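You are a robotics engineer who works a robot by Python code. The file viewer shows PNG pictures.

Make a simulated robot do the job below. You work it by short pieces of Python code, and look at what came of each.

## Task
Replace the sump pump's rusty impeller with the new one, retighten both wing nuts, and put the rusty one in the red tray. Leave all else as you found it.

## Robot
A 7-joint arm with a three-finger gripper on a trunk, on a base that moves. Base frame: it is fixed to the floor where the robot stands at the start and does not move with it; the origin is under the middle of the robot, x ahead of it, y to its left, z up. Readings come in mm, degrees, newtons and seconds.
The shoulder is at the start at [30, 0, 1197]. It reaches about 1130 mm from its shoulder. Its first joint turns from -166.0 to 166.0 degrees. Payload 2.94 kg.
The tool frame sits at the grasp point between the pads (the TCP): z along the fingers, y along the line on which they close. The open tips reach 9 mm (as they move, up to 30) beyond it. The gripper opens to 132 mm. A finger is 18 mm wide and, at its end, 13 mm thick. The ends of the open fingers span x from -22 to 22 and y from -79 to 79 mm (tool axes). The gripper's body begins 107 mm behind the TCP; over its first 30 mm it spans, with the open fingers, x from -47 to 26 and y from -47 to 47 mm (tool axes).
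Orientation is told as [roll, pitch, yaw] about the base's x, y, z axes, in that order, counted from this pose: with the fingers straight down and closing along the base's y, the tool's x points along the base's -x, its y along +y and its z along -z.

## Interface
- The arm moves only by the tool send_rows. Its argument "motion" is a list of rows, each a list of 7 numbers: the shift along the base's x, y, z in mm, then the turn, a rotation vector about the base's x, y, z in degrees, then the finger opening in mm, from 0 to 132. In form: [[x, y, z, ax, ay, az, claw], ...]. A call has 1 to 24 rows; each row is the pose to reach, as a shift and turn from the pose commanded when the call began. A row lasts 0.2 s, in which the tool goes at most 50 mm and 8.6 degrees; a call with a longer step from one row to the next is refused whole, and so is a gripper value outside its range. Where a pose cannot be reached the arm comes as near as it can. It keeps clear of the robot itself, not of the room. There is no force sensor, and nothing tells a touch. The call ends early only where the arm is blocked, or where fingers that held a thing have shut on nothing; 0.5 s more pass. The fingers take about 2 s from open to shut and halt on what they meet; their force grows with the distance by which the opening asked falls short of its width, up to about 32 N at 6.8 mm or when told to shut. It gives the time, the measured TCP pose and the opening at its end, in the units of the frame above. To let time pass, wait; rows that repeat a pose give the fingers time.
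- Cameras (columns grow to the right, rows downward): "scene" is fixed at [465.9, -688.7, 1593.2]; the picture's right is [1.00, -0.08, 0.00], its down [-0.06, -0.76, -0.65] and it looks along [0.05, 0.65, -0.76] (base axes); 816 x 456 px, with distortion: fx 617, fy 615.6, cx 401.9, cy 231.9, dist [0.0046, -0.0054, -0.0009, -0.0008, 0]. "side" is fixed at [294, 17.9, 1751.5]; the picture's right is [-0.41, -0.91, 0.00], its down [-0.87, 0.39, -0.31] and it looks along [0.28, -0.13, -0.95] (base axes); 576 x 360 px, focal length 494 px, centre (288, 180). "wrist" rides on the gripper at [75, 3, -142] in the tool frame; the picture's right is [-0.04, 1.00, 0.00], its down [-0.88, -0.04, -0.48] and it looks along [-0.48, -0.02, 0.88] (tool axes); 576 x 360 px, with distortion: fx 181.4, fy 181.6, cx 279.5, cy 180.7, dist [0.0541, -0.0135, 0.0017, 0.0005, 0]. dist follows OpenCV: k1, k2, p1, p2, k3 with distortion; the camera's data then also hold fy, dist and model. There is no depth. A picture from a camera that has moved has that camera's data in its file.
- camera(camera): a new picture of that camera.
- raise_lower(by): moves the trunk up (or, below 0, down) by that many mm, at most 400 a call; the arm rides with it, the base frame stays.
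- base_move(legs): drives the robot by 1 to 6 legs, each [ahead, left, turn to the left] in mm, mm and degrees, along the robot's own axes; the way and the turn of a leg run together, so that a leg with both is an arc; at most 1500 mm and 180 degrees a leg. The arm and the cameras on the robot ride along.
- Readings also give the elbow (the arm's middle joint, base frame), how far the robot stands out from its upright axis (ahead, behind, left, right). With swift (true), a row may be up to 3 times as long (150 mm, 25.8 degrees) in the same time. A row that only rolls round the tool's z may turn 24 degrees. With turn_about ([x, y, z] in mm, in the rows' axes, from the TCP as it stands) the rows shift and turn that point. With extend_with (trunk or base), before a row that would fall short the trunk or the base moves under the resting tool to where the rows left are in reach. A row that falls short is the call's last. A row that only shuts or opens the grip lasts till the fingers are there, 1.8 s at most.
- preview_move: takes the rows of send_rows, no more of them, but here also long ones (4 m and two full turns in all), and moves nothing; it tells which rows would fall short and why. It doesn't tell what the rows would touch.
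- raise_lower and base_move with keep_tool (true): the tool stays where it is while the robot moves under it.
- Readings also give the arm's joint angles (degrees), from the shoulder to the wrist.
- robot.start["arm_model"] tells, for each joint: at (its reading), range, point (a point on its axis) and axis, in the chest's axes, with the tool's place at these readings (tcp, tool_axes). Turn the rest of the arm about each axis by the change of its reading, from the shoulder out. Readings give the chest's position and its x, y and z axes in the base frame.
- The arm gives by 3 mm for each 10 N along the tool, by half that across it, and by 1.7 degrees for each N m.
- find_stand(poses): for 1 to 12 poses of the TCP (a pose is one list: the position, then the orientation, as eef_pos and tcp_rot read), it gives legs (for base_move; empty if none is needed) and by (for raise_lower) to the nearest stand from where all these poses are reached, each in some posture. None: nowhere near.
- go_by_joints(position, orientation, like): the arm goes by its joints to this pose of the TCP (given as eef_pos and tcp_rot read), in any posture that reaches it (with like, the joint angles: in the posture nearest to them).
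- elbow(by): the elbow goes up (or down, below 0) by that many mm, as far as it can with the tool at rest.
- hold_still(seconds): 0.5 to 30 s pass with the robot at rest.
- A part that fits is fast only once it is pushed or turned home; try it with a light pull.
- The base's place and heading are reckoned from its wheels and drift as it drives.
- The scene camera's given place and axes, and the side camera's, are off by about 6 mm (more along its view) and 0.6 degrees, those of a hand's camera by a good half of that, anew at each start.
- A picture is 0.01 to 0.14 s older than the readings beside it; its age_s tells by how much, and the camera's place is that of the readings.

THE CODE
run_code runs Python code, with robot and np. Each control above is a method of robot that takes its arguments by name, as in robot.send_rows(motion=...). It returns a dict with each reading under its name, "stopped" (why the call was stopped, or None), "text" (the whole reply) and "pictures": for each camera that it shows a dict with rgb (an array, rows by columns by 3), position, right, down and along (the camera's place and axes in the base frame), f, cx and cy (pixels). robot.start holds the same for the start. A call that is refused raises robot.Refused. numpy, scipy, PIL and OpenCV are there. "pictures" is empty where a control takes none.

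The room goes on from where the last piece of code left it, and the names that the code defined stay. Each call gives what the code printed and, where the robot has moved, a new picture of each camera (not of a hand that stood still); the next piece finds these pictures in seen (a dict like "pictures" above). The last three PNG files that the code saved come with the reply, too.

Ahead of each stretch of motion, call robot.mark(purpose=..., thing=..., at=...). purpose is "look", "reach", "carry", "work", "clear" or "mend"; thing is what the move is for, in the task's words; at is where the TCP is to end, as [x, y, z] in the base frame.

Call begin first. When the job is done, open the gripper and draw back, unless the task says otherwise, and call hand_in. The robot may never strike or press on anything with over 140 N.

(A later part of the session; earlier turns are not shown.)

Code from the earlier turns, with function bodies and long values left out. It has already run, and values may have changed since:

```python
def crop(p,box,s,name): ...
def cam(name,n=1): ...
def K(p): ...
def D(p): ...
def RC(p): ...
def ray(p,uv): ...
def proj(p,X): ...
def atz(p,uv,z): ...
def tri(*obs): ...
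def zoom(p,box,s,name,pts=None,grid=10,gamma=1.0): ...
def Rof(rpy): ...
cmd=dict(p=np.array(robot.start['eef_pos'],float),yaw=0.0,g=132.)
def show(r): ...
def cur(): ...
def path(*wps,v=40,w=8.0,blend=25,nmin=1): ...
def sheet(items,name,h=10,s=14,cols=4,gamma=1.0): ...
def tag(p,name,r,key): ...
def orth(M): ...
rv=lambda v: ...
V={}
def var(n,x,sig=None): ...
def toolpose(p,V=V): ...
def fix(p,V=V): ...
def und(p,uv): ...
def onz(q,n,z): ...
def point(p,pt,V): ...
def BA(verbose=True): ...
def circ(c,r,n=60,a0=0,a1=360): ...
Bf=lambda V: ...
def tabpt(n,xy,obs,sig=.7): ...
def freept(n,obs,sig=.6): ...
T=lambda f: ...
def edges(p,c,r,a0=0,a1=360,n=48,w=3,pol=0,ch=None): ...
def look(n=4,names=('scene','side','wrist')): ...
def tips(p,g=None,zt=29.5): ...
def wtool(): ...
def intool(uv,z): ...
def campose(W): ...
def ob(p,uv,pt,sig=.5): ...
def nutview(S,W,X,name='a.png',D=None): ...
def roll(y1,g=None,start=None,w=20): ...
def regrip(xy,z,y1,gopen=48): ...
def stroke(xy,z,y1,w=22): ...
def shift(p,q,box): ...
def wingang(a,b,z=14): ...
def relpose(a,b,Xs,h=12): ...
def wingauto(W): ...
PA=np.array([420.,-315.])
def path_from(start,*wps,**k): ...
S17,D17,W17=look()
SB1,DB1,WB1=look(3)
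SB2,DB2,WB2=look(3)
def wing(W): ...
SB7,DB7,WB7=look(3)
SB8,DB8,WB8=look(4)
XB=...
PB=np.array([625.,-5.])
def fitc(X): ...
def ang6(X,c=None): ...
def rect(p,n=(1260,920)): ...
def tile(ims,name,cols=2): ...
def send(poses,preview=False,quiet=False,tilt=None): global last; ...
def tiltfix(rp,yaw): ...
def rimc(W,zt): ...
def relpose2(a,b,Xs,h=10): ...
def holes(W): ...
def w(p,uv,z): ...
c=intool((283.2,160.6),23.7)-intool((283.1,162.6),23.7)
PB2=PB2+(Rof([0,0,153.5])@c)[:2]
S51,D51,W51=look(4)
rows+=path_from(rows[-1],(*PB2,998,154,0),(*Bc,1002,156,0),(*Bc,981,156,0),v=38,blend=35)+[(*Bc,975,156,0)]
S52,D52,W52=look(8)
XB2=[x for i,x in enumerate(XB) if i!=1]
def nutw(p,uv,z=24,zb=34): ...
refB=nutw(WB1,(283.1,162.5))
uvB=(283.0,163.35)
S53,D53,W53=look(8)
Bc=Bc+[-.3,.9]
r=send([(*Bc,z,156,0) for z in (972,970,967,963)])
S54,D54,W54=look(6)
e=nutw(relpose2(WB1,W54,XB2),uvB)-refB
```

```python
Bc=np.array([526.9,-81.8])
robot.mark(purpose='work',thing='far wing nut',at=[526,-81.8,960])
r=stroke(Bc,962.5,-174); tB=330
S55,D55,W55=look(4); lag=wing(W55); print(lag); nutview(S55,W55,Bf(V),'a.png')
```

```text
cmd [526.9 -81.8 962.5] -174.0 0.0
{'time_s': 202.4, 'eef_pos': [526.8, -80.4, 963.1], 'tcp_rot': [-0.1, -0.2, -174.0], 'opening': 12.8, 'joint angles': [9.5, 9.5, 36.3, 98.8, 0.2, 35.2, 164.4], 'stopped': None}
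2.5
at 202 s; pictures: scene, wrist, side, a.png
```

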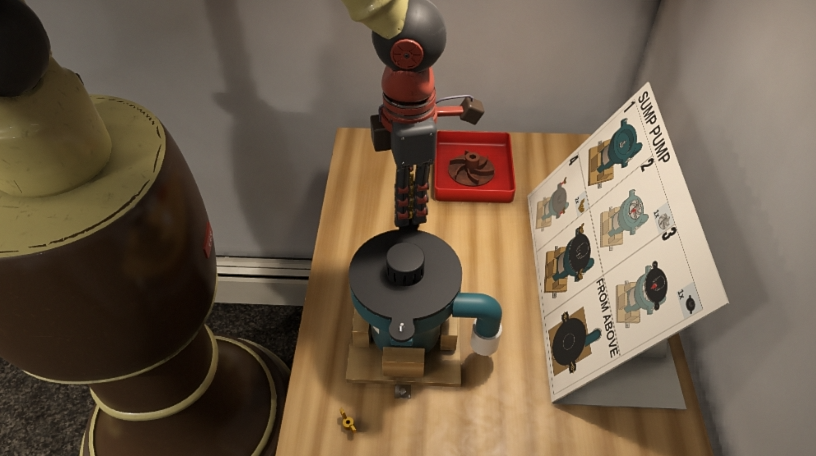

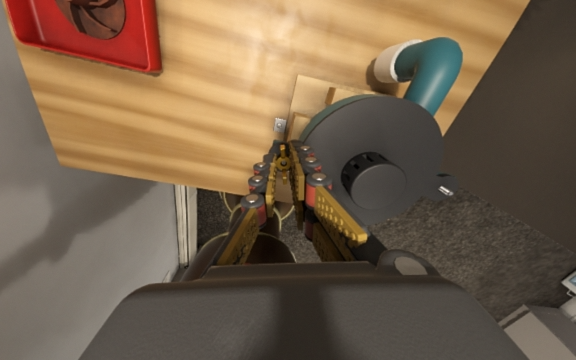

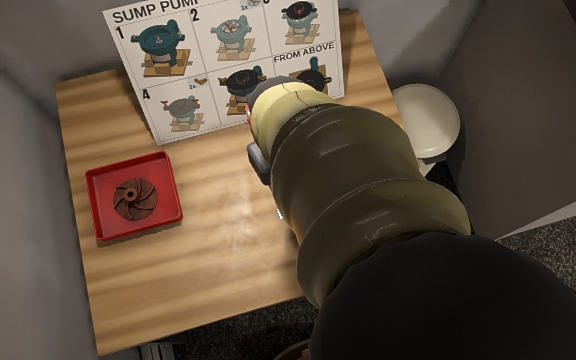

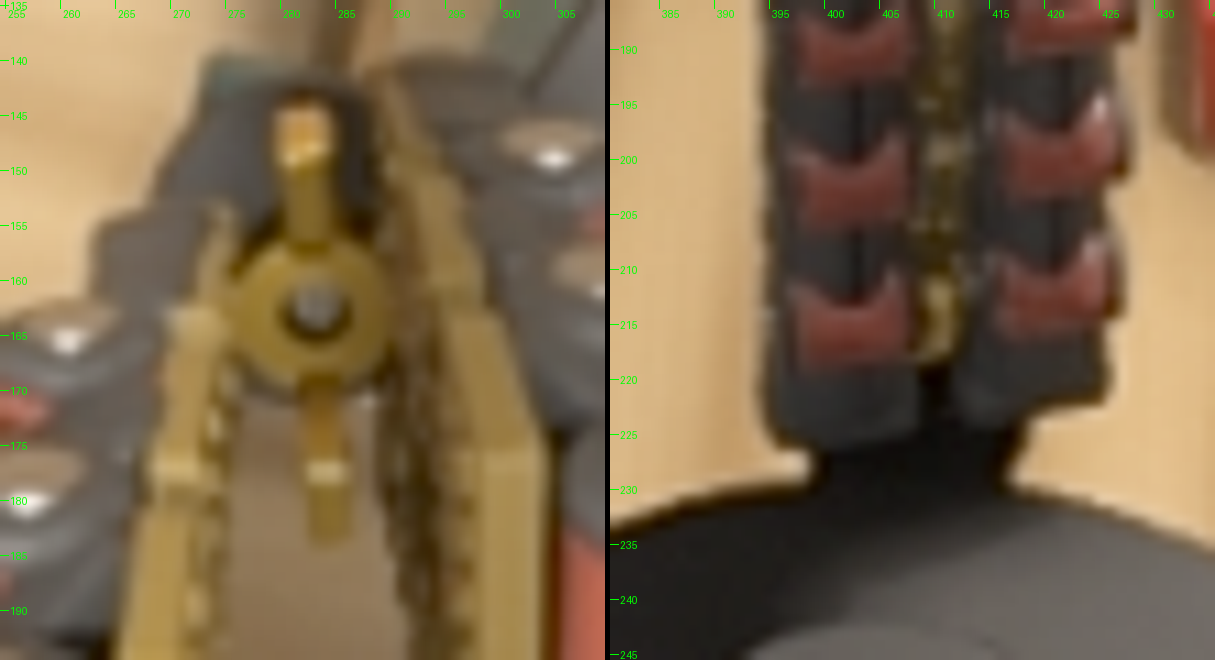

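```python
def wing(W):
    a=W['rgb'][178:182].astype(float).mean(0); f=a[:,2]/(a[:,0]+a[:,1]+8)
    us=np.arange(279,287.6,.1); I=lambda u:np.interp(u,np.arange(len(f)),f)
    sc=[I(u+np.arange(-1.5,1.51,.25)).mean() for u in us]; u=us[int(np.argmin(sc))]
    return round((u-283.75)*3.3,1)
WBs=[W55]
for i in range(5):
    gz=960.3+4-tB/360
    r=regrip(Bc,gz,6+lag)
    if r['stopped'] or not 11<r['opening']<16: break
    r=stroke(Bc,gz-1,-174,w=23); tB+=180
    Sx,Dx,Wx=look(3); lag=wing(Wx); WBs.append(Wx); print('turn',tB,'lag',lag)
    if r['stopped'] or r['opening']>14.5 or abs(r['tcp_rot'][2]+174)>1: break
tile([zoom(w_,(268,138,298,188),7,'/tmp/t.jpg',gamma=.7,grid=5) for w_ in WBs],'a.png',cols=6)
```

```text
cmd [526.9 -81.8 963.4] 8.5 0.0
{'time_s': 207.1, 'eef_pos': [526.5, -82.1, 962.7], 'tcp_rot': [0.1, 0.3, 8.2], 'opening': 13.5, 'joint angles': [9.4, 9.6, 36.4, 98.6, -0.2, 35.5, -17.5], 'stopped': None}
cmd [526.9 -81.8 962.4] -174.0 0.0
{'time_s': 209.5, 'eef_pos': [526.4, -81.0, 961.7], 'tcp_rot': [-0.1, -0.3, -174.0], 'opening': 13.3, 'joint angles': [9.4, 9.6, 36.5, 98.5, 0.0, 35.5, 164.6], 'stopped': None}
turn 510 lag 2.5
cmd [526.9 -81.8 962.9] 8.5 0.0
{'time_s': 214.0, 'eef_pos': [527.3, -83.1, 961.9], 'tcp_rot': [-0.3, -0.1, 8.4], 'opening': 13.8, 'joint angles': [9.3, 9.2, 36.7, 98.8, -0.5, 34.9, -17.3], 'stopped': None}
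cmd [526.9 -81.8 961.9] -174.0 0.0
{'time_s': 216.4, 'eef_pos': [526.3, -81.2, 961.1], 'tcp_rot': [-0.2, 0.0, -174.0], 'opening': 13.2, 'joint angles': [9.5, 9.3, 36.8, 98.6, 0.2, 35.0, 164.4], 'stopped': None}
turn 690 lag 2.5
cmd [526.9 -81.8 962.4] 8.5 0.0
{'time_s': 221.1, 'eef_pos': [526.9, -82.2, 960.7], 'tcp_rot': [-0.2, 0.5, 8.6], 'opening': 13.4, 'joint angles': [9.3, 9.6, 36.6, 98.4, -0.6, 35.4, -17.5], 'stopped': None}
cmd [526.9 -81.8 961.4] -174.0 0.0
{'time_s': 223.5, 'eef_pos': [526.4, -80.8, 961.1], 'tcp_rot': [-0.1, -0.1, -174.0], 'opening': 13.1, 'joint angles': [9.5, 9.4, 36.8, 98.6, 0.3, 35.0, 164.4], 'stopped': None}
turn 870 lag 2.5
cmd [526.9 -81.8 961.9] 8.5 0.0
{'time_s': 228.2, 'eef_pos': [526.6, -82.6, 961.2], 'tcp_rot': [0.0, -0.1, 8.6], 'opening': 13.1, 'joint angles': [9.5, 9.3, 36.8, 98.8, 0.0, 34.8, -18.1], 'stopped': None}
cmd [526.9 -81.8 960.9] -174.0 0.0
{'time_s': 230.6, 'eef_pos': [526.7, -81.6, 960.3], 'tcp_rot': [-0.3, -0.2, -174.2], 'opening': 13.1, 'joint angles': [9.5, 9.7, 36.7, 98.4, 0.4, 35.2, 164.4], 'stopped': None}
turn 1050 lag -1.5
cmd [526.9 -81.8 961.4] 4.5 0.0
{'time_s': 235.5, 'eef_pos': [526.2, -81.9, 961.3], 'tcp_rot': [-0.3, 0.0, 4.7], 'opening': 13.7, 'joint angles': [9.3, 9.4, 36.8, 98.7, -0.5, 34.9, -13.5], 'stopped': None}
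cmd [526.9 -81.8 960.4] -174.0 0.0
{'time_s': 237.9, 'eef_pos': [526.5, -82.0, 960.4], 'tcp_rot': [-0.1, -0.1, -174.1], 'opening': 13.1, 'joint angles': [9.4, 9.5, 36.8, 98.6, 0.1, 35.0, 164.6], 'stopped': None}
turn 1230 lag 2.5
at 238 s; pictures: scene, wrist, side, a.png
```

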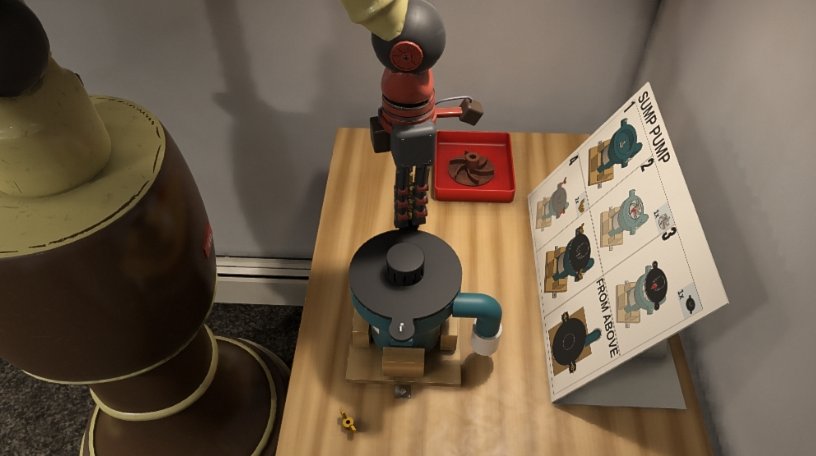

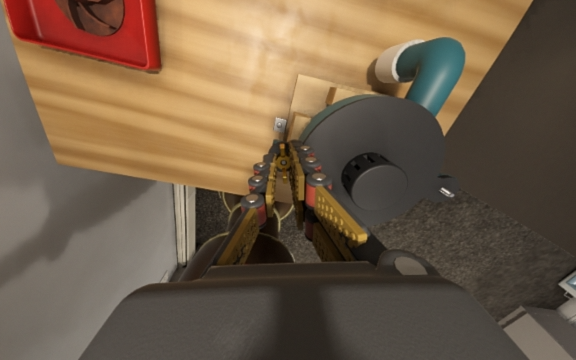

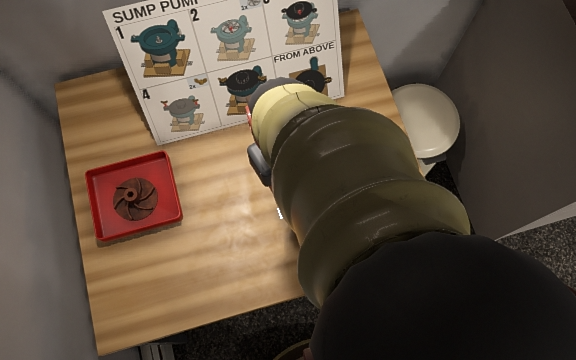

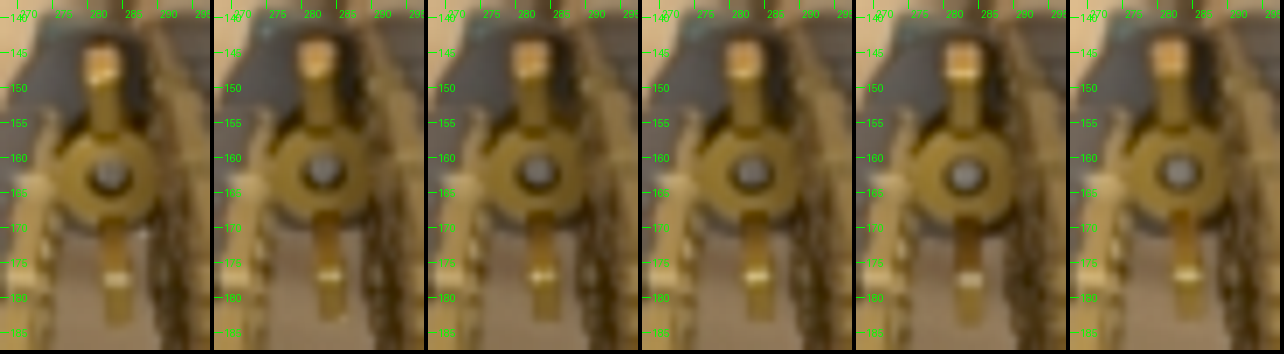

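```python
gz=960.6
r=regrip(Bc,gz,6+lag)
r=stroke(Bc,gz-.7,-105,w=22)
Sx,Dx,Wx=look(3); lag=wing(Wx); WBs=[Wx]; print(lag)
if lag<8 and r['opening']<14.3:
    r=send(roll(-174,w=14)); tB+=180
    Sx,Dx,Wx=look(3); lag=wing(Wx); WBs.append(Wx); print(tB,lag)
tile([zoom(w_,(268,138,298,188),12,'/tmp/t.jpg',gamma=.7,grid=5) for w_ in WBs],'a.png',cols=3)
```

```text
cmd [526.9 -81.8 960.6] 8.5 0.0
{'time_s': 242.4, 'eef_pos': [527.6, -81.8, 959.4], 'tcp_rot': [0.0, 0.3, 8.5], 'opening': 13.9, 'joint angles': [9.4, 9.6, 36.8, 98.4, -0.1, 35.2, -17.8], 'stopped': None}
cmd [526.9 -81.8 959.9] -105.0 0.0
{'time_s': 244.2, 'eef_pos': [525.2, -82.9, 959.3], 'tcp_rot': [-0.3, -0.1, -104.6], 'opening': 13.4, 'joint angles': [9.4, 9.6, 36.9, 98.4, -0.3, 35.2, 95.4], 'stopped': None}
7.4
cmd [526.9 -81.8 959.9] -174.0 0.0
{'time_s': 245.7, 'eef_pos': [525.4, -81.4, 960.6], 'tcp_rot': [-0.3, -0.2, -174.0], 'opening': 13.4, 'joint angles': [9.6, 9.7, 36.8, 98.4, 0.5, 35.2, 164.0], 'stopped': None}
1410 2.5
at 246 s; pictures: scene, wrist, side, a.png
```

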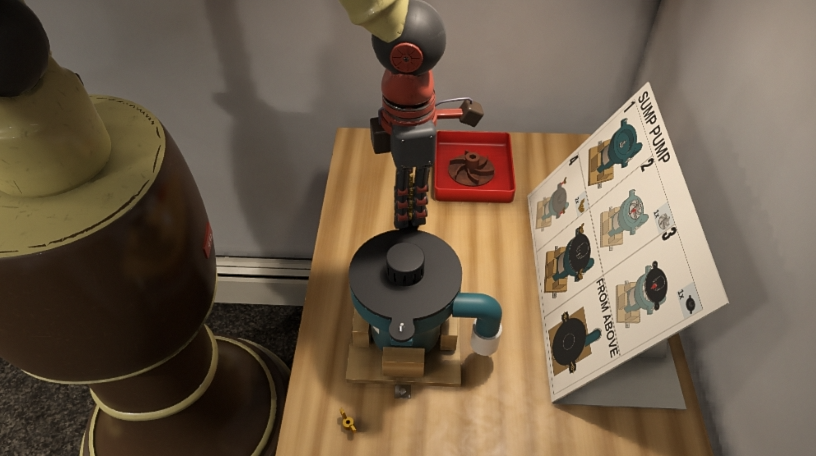

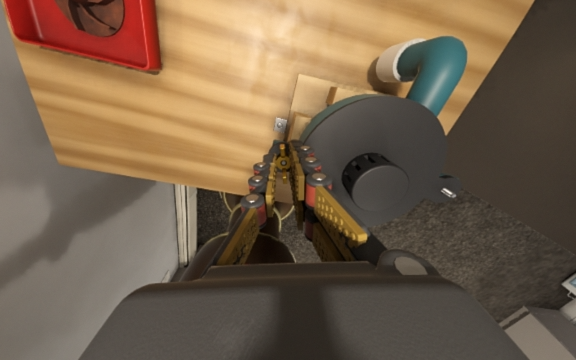

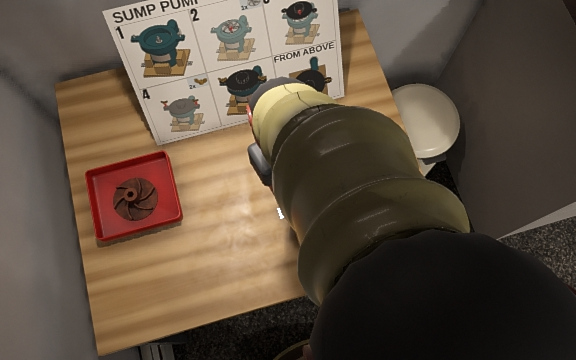

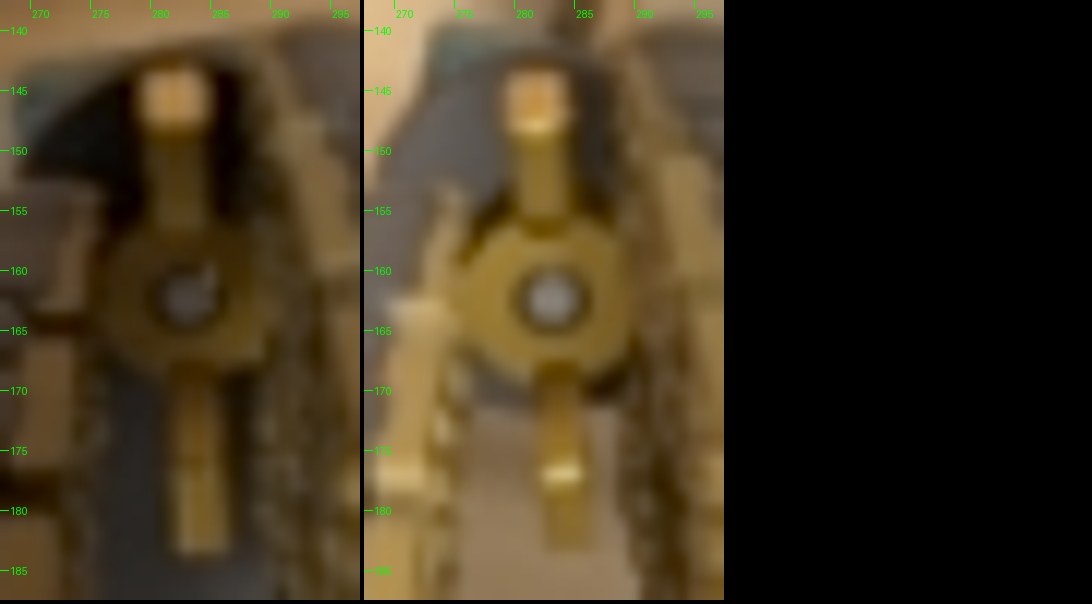

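```python
gz=960.3
r=regrip(Bc,gz,8)
Sx,Dx,Wx=look(3); WBs=[Wx]
r=send(roll(-36,w=12))
Sx,Dx,Wx=look(3); WBs.append(Wx); print([wing(w_) for w_ in WBs])
tile([zoom(w_,(268,138,298,188),12,'/tmp/t.jpg',gamma=.7,grid=5) for w_ in WBs],'a.png',cols=3)
```

```text
cmd [526.9 -81.8 960.3] 8.0 0.0
{'time_s': 250.5, 'eef_pos': [527.1, -83.9, 958.5], 'tcp_rot': [-0.1, 0.4, 8.1], 'opening': 13.5, 'joint angles': [9.4, 9.7, 36.9, 98.3, -0.3, 35.1, -17.2], 'stopped': None}
cmd [526.9 -81.8 960.3] -36.0 0.0
{'time_s': 252.0, 'eef_pos': [526.2, -82.3, 959.2], 'tcp_rot': [-0.3, 0.0, -35.9], 'opening': 13.4, 'joint angles': [9.3, 9.5, 37.0, 98.5, -0.6, 34.9, 27.1], 'stopped': None}
[np.float64(-14.0), np.float64(5.8)]
at 252 s; pictures: scene, wrist, side, a.png
```

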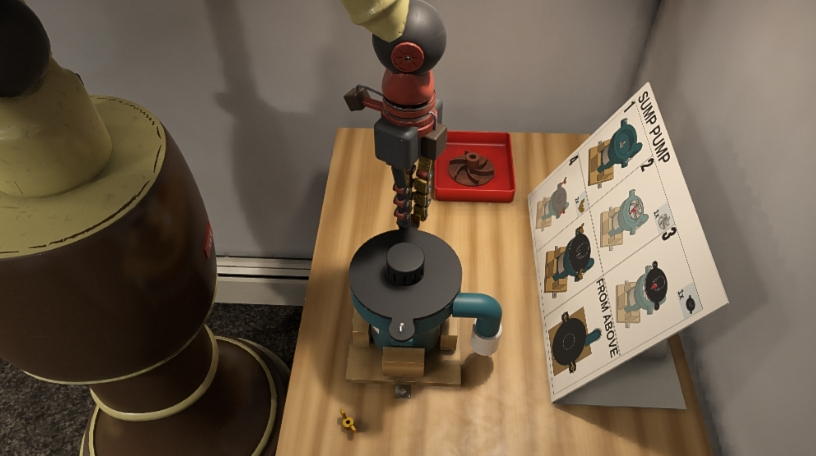

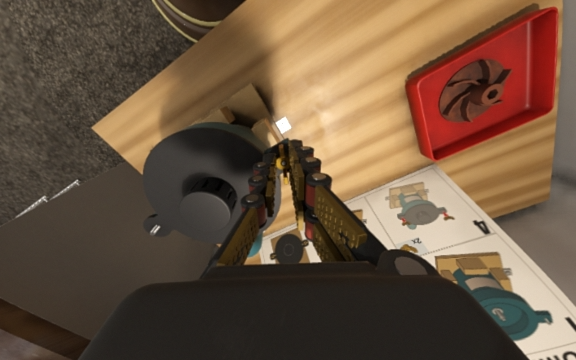

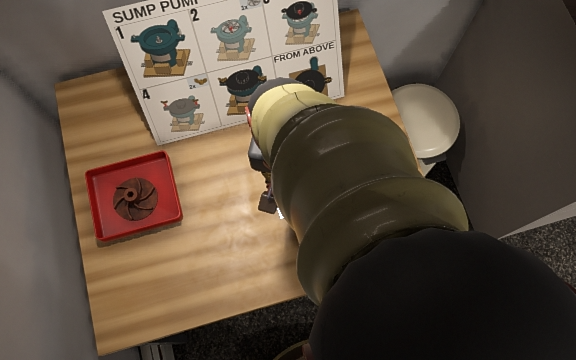

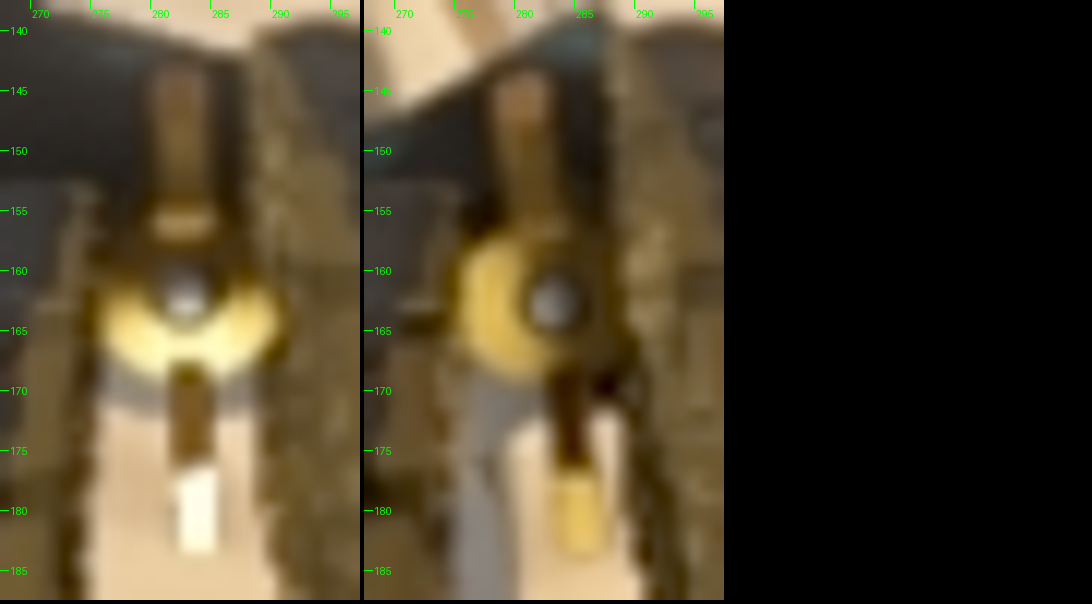

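```python
print(wingang((280.7,148),(285.5,181)))
r=send([(*Bc,960.3,-40.5,0),(*Bc,960.3,-45,0)])
Sx,Dx,Wx=look(3); WBs.append(Wx); print([wing(w_) for w_ in WBs])
tile([zoom(w_,(268,138,298,188),12,'/tmp/t.jpg',gamma=.7,grid=5) for w_ in WBs],'a.png',cols=3)
```

```text
5.6165817321925475
cmd [526.9 -81.8 960.3] -45.0 0.0
{'time_s': 252.7, 'eef_pos': [526.1, -82.3, 959.2], 'tcp_rot': [-0.3, 0.1, -44.6], 'opening': 13.4, 'joint angles': [9.3, 9.6, 37.0, 98.4, -0.5, 35.1, 35.6], 'stopped': None}
[np.float64(-14.0), np.float64(5.8), np.float64(9.7)]
at 253 s; pictures: scene, wrist, side, a.png
```

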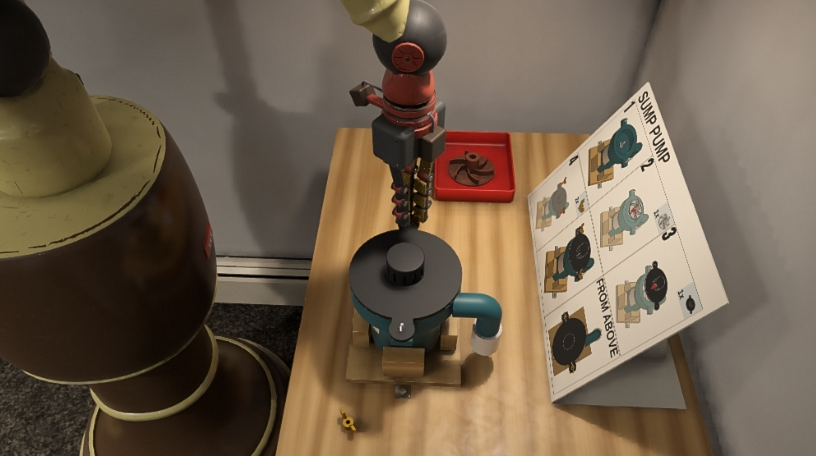

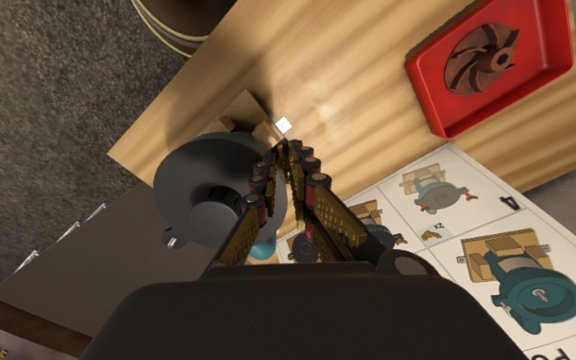

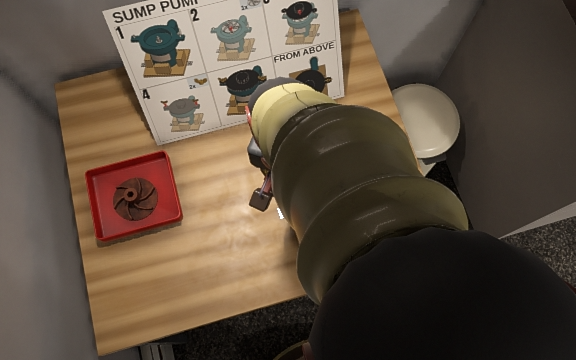

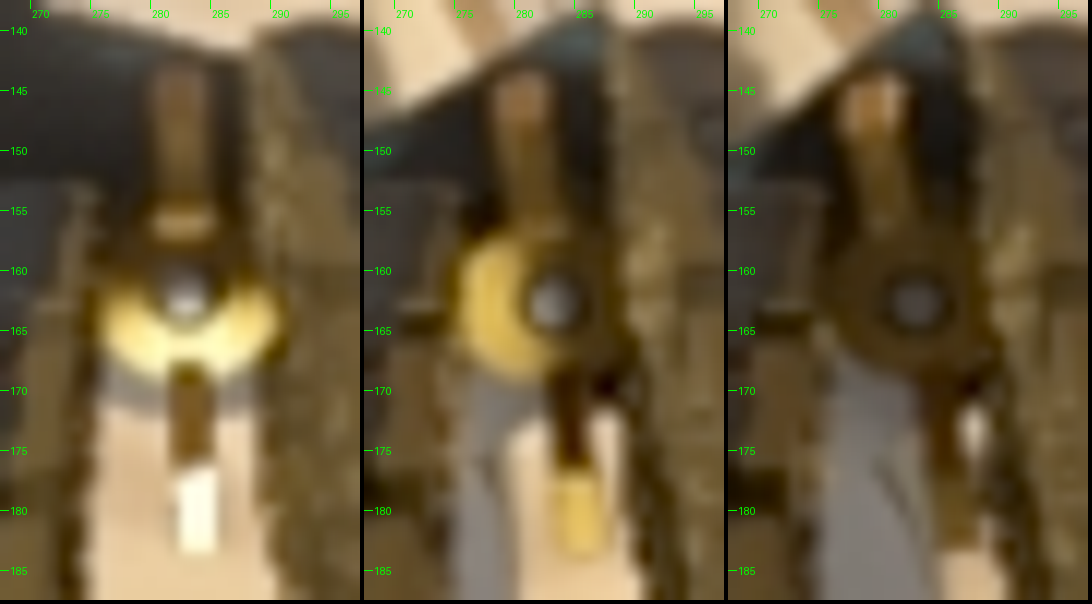

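```python
print(wingang((279.5,148),(286.8,181)))
r=send([(*Bc,960.3,-48.5,0),(*Bc,960.3,-52,0)])
Sx,Dx,Wx=look(4); WBs.append(Wx); print([wing(w_) for w_ in WBs])
tile([zoom(w_,(268,138,298,188),11,'/tmp/t.jpg',gamma=.6,grid=5) for w_ in WBs],'a.png',cols=4)
```

```text
9.49884913463064
cmd [526.9 -81.8 960.3] -52.0 0.0
{'time_s': 253.4, 'eef_pos': [525.9, -82.2, 959.2], 'tcp_rot': [-0.3, -0.1, -51.2], 'opening': 13.4, 'joint angles': [9.3, 9.5, 37.0, 98.5, -0.4, 34.9, 42.3], 'stopped': None}
[np.float64(-14.0), np.float64(5.8), np.float64(9.7), np.float64(12.4)]
at 253 s; pictures: scene, wrist, side, a.png
```

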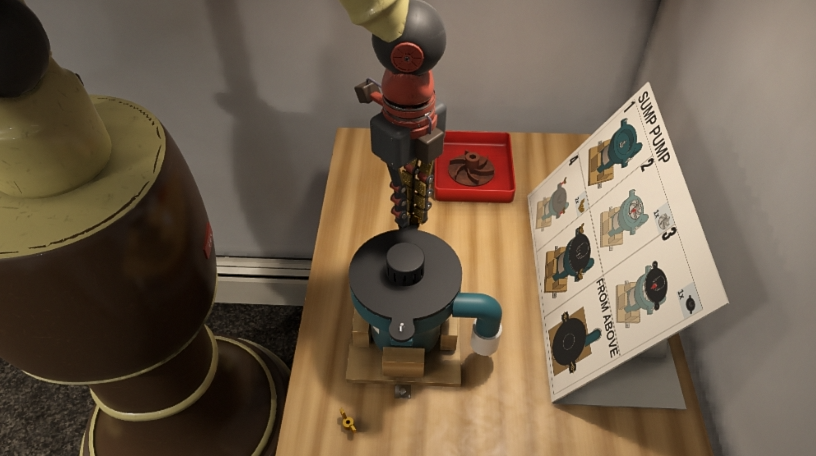

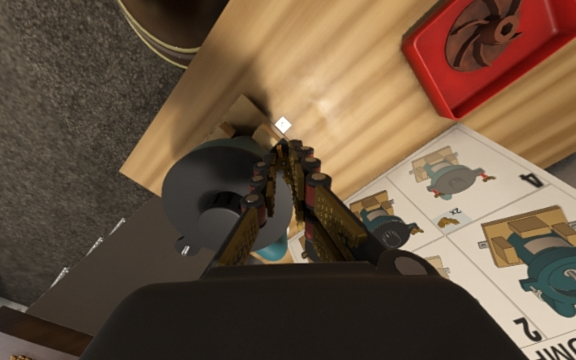

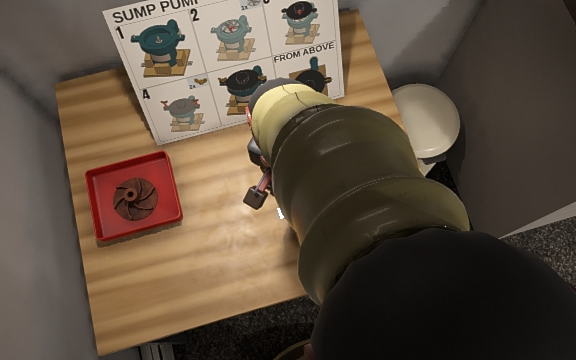

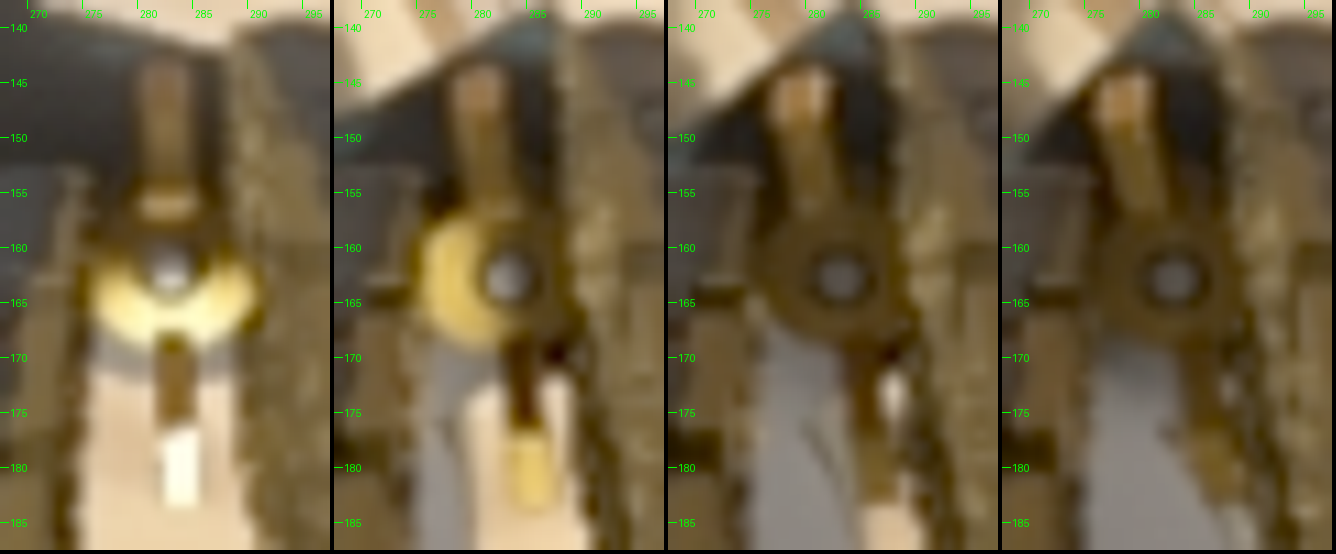

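```python
print(wingang((278.4,148),(288,181)))
r=send([(*Bc,960.3,-54.5,0),(*Bc,960.3,-57,0)])
Sx,Dx,Wx=look(6); WBs.append(Wx); print(campose(Wx))
tile([zoom(w_,(268,138,298,188),11,'/tmp/t.jpg',gamma=.6,grid=5) for w_ in WBs[1:]],'a.png',cols=4)
```

```text
12.97439235444563
cmd [526.9 -81.8 960.3] -57.0 0.0
{'time_s': 254.0, 'eef_pos': [526.0, -82.1, 959.2], 'tcp_rot': [-0.4, 0.1, -56.5], 'opening': 13.4, 'joint angles': [9.3, 9.7, 36.9, 98.3, -0.5, 35.3, 47.5], 'stopped': None}
(array([525. , -81.3, 959.5]), array([ -0.46,   0.15, -56.38]))
at 254 s; pictures: scene, wrist, side, a.png
```

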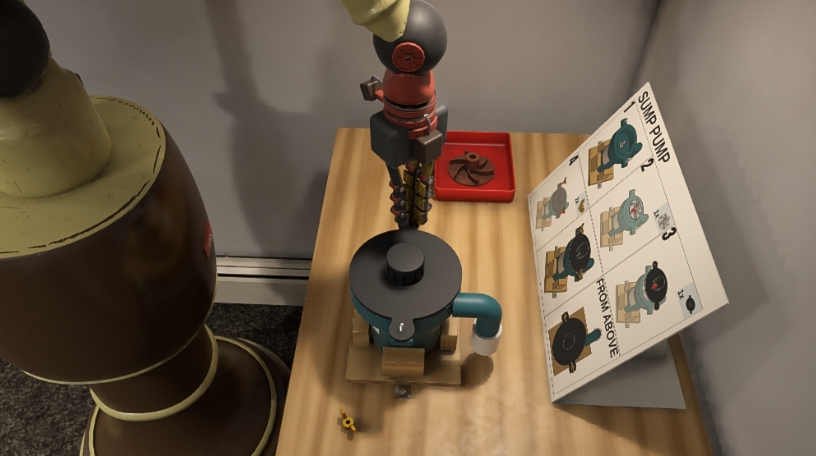

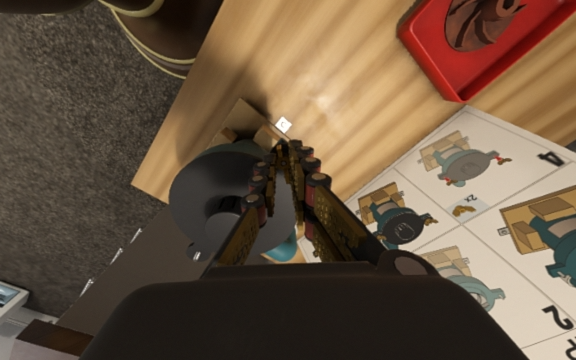

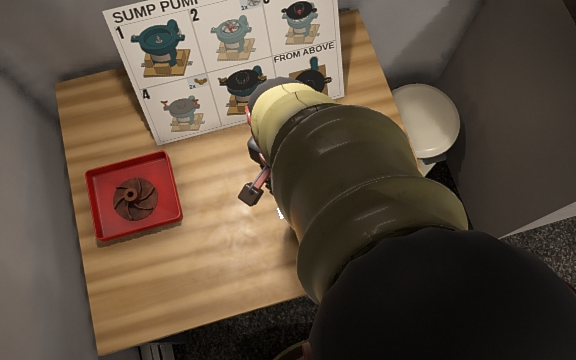

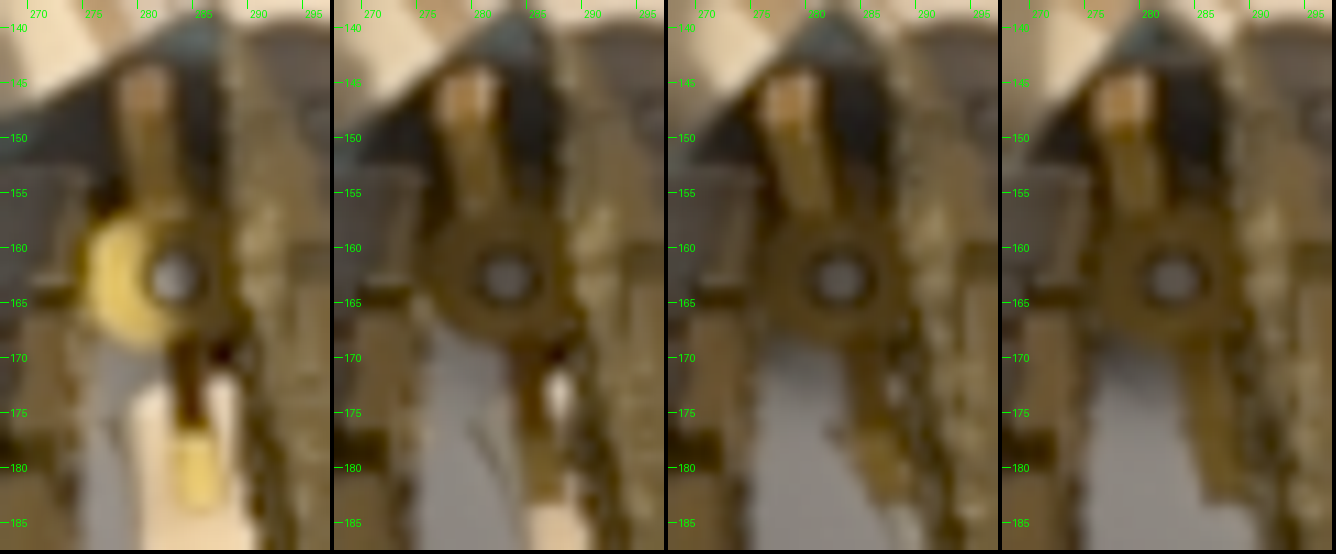

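```python
WBs=[Wx]
for i in range(6):
    y=cmd['yaw']
    r=send([(*Bc,960.3,y-4,0),(*Bc,960.3,y-8,0)])
    Sx,Dx,Wx=look(4); WBs.append(Wx); yl=(r['tcp_rot'][2]+campose(Wx)[1][2])/2-cmd['yaw']; print('wrist lag',round(yl,2),'wing',shift(WBs[0],Wx,(274,143,284,158)))
    if r['stopped'] or r['opening']>13.9 or yl>1.0: break
tile([zoom(w_,(268,138,298,188),7,'/tmp/t.jpg',gamma=.6,grid=5) for w_ in WBs],'a.png',cols=7)
```

```text
cmd [526.9 -81.8 960.3] -65.0 0.0
{'time_s': 254.6, 'eef_pos': [525.9, -82.0, 959.2], 'tcp_rot': [-0.5, 0.0, -64.1], 'opening': 13.4, 'joint angles': [9.3, 9.6, 37.0, 98.4, -0.5, 35.1, 55.1], 'stopped': None}
wrist lag 0.91 wing (array([-0.39, -0.17]), 0.974)
cmd [526.9 -81.8 960.3] -73.0 0.0
{'time_s': 255.6, 'eef_pos': [525.9, -81.9, 959.2], 'tcp_rot': [-0.3, 0.0, -72.0], 'opening': 13.4, 'joint angles': [9.4, 9.5, 37.0, 98.5, -0.2, 35.0, 62.8], 'stopped': None}
wrist lag 1.0 wing (array([-0.9 , -0.14]), 0.807)
at 256 s; pictures: scene, wrist, side, a.png
```

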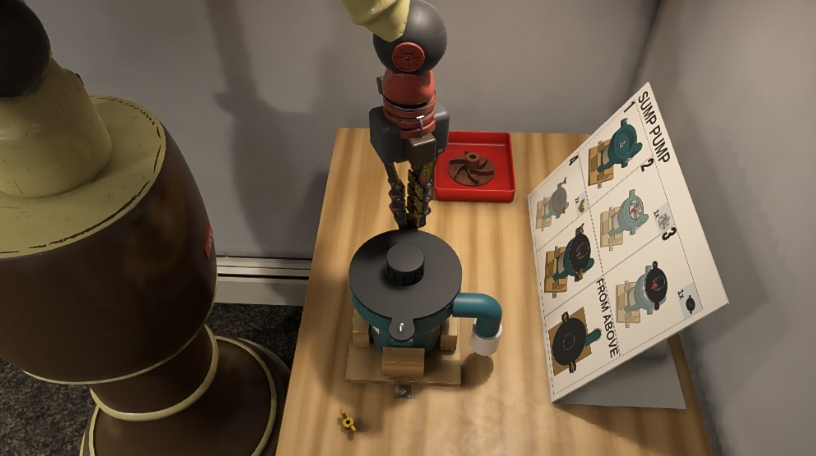

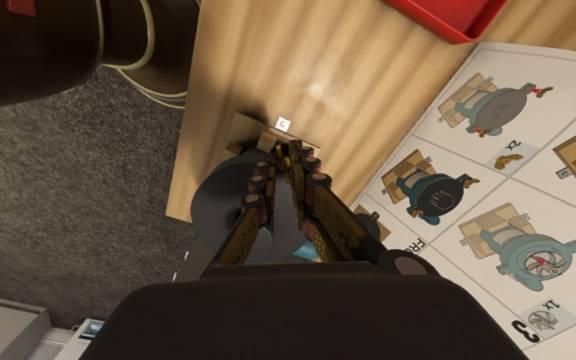

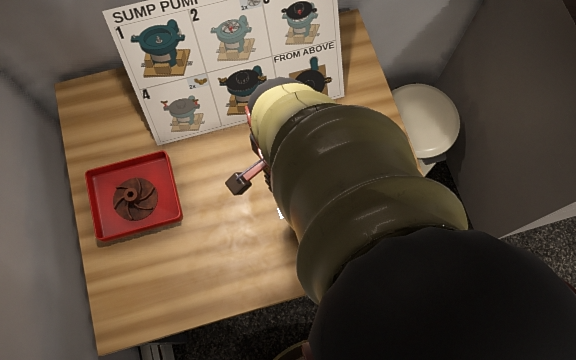

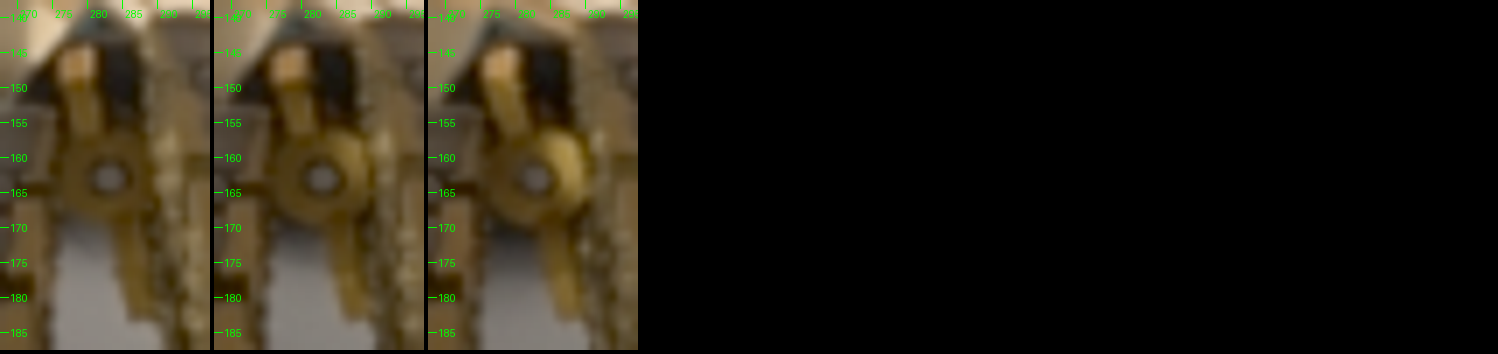

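```python
robot.mark(purpose='clear',thing='far wing nut',at=[526,-81.8,1005])
r=send([(*Bc,960.3,cmd['yaw'],46)])
S56,D56,W56=look(6); nutview(S56,W56,Bf(V),'a.png')
PA2=np.array([419.3,-313.6])
robot.mark(purpose='reach',thing='near wing nut',at=[419,-313,794])
rows=[(*Bc,972,-70,46)]
rows+=path_from(rows[-1],(*Bc,1018,-48,46),(*PA2,1012,62,34),(*PA2,885,108,32),v=44,w=8.5,blend=45)
print(len(rows)); print(np.array(rows).round()); send(rows,preview=True)
```

```text
cmd [526.9 -81.8 960.3] -73.0 46.0
{'time_s': 256.7, 'eef_pos': [525.8, -81.2, 959.9], 'tcp_rot': [-0.4, 0.0, -73.0], 'opening': 45.8, 'joint angles': [9.4, 9.6, 36.9, 98.4, -0.2, 35.2, 63.8], 'stopped': None}
23
[[ 527.  -82.  972.  -70.   46.]
 [ 527.  -82.  981.  -66.   46.]
 [ 527.  -82.  998.  -57.   46.]
 [ 524.  -88. 1010.  -49.   46.]
 [ 518. -100. 1015.  -40.   45.]
 [ 511. -116. 1017.  -32.   44.]
 [ 503. -134. 1017.  -23.   43.]
 [ 495. -152. 1016.  -15.   42.]
 [ 486. -169. 1016.   -6.   41.]
 [ 478. -187. 1015.    2.   41.]
 [ 470. -205. 1015.   11.   40.]
 [ 461. -223. 1014.   19.   39.]
 [ 453. -241. 1014.   27.   38.]
 [ 445. -259. 1013.   36.   37.]
 [ 437. -276. 1013.   44.   36.]
 [ 429. -292. 1009.   53.   35.]
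 [ 424. -303. 1001.   61.   34.]
 [ 421. -311.  987.   70.   34.]
 [ 419. -314.  967.   78.   33.]
 [ 419. -314.  944.   87.   33.]
 [ 419. -314.  920.   95.   33.]
 [ 419. -314.  897.  104.   32.]
 [ 419. -314.  885.  108.   32.]]
every row is in reach
at 257 s; pictures: scene, wrist, side, a.png
```

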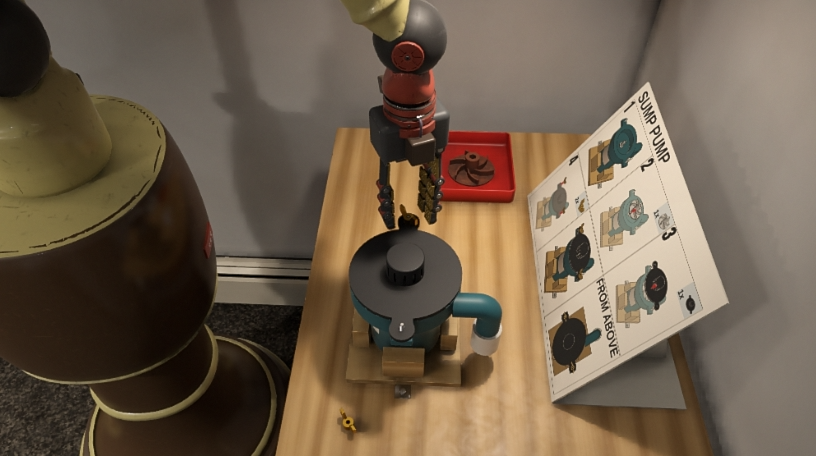

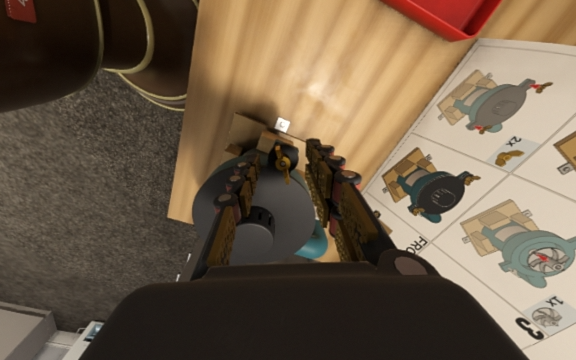

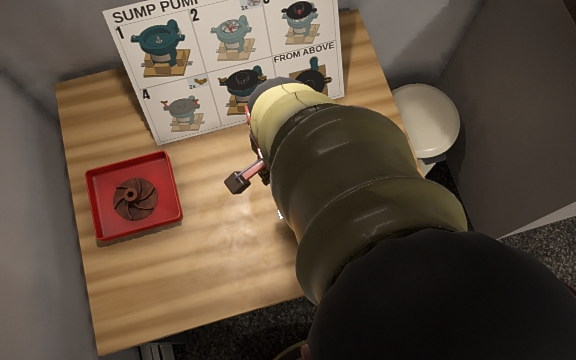

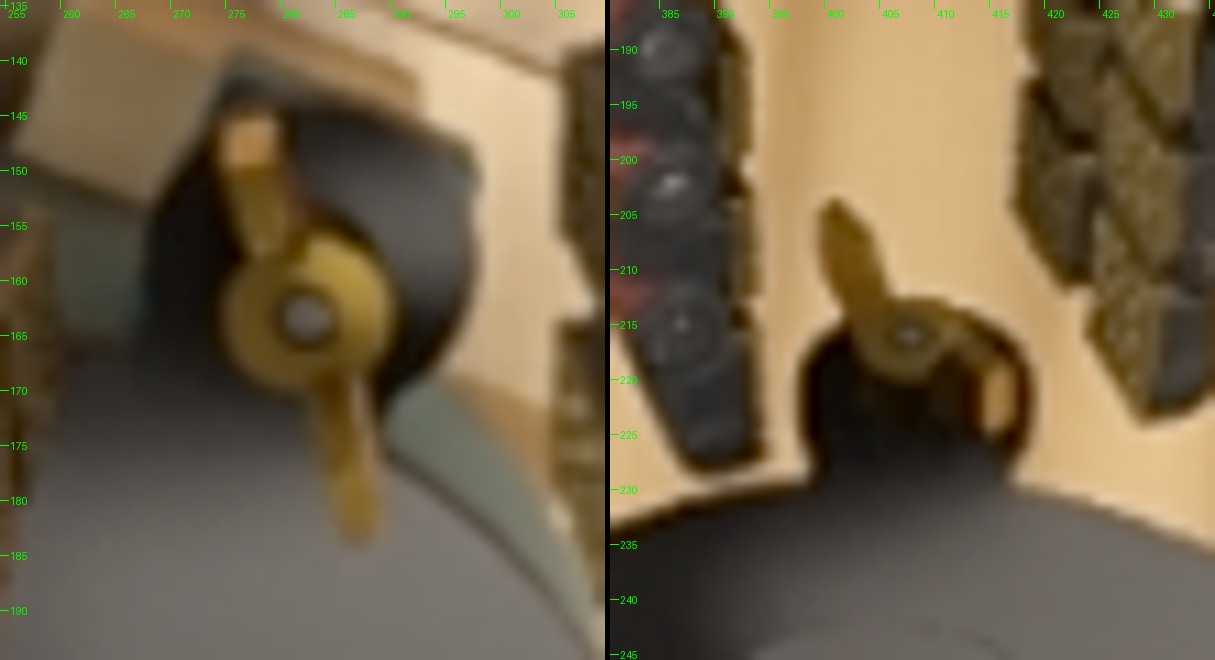

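```python
r=send(rows)
r=send([(*PA2,855,115,32),(*PA2,825,120.5,32),(*PA2,804,120.5,32),(*PA2,794.5,120.5,32)])
S57,D57,W57=look(8); nutview(S57,W57,[*PA,770],'a.png')
tile([zoom(s,(392,196,424,232),16,'/tmp/t.jpg',gamma=.7,grid=5) for s in (S57,S17)],'b.png')
```

```text
cmd [ 419.3 -313.6  885. ] 108.0 32.0
{'time_s': 262.5, 'eef_pos': [418.6, -311.3, 885.2], 'tcp_rot': [0.2, 0.2, 108.2], 'opening': 31.6, 'joint angles': [38.7, 15.5, 40.8, 96.6, -0.4, 26.8, -146.6], 'stopped': None}
cmd [ 419.3 -313.6  794.5] 120.5 32.0
{'time_s': 263.8, 'eef_pos': [419.7, -312.2, 793.0], 'tcp_rot': [-0.2, 0.0, 120.3], 'opening': 31.6, 'joint angles': [38.9, 25.3, 44.5, 91.0, 0.4, 19.0, -159.6], 'stopped': None}
at 264 s; pictures: scene, wrist, side, a.png, b.png
```

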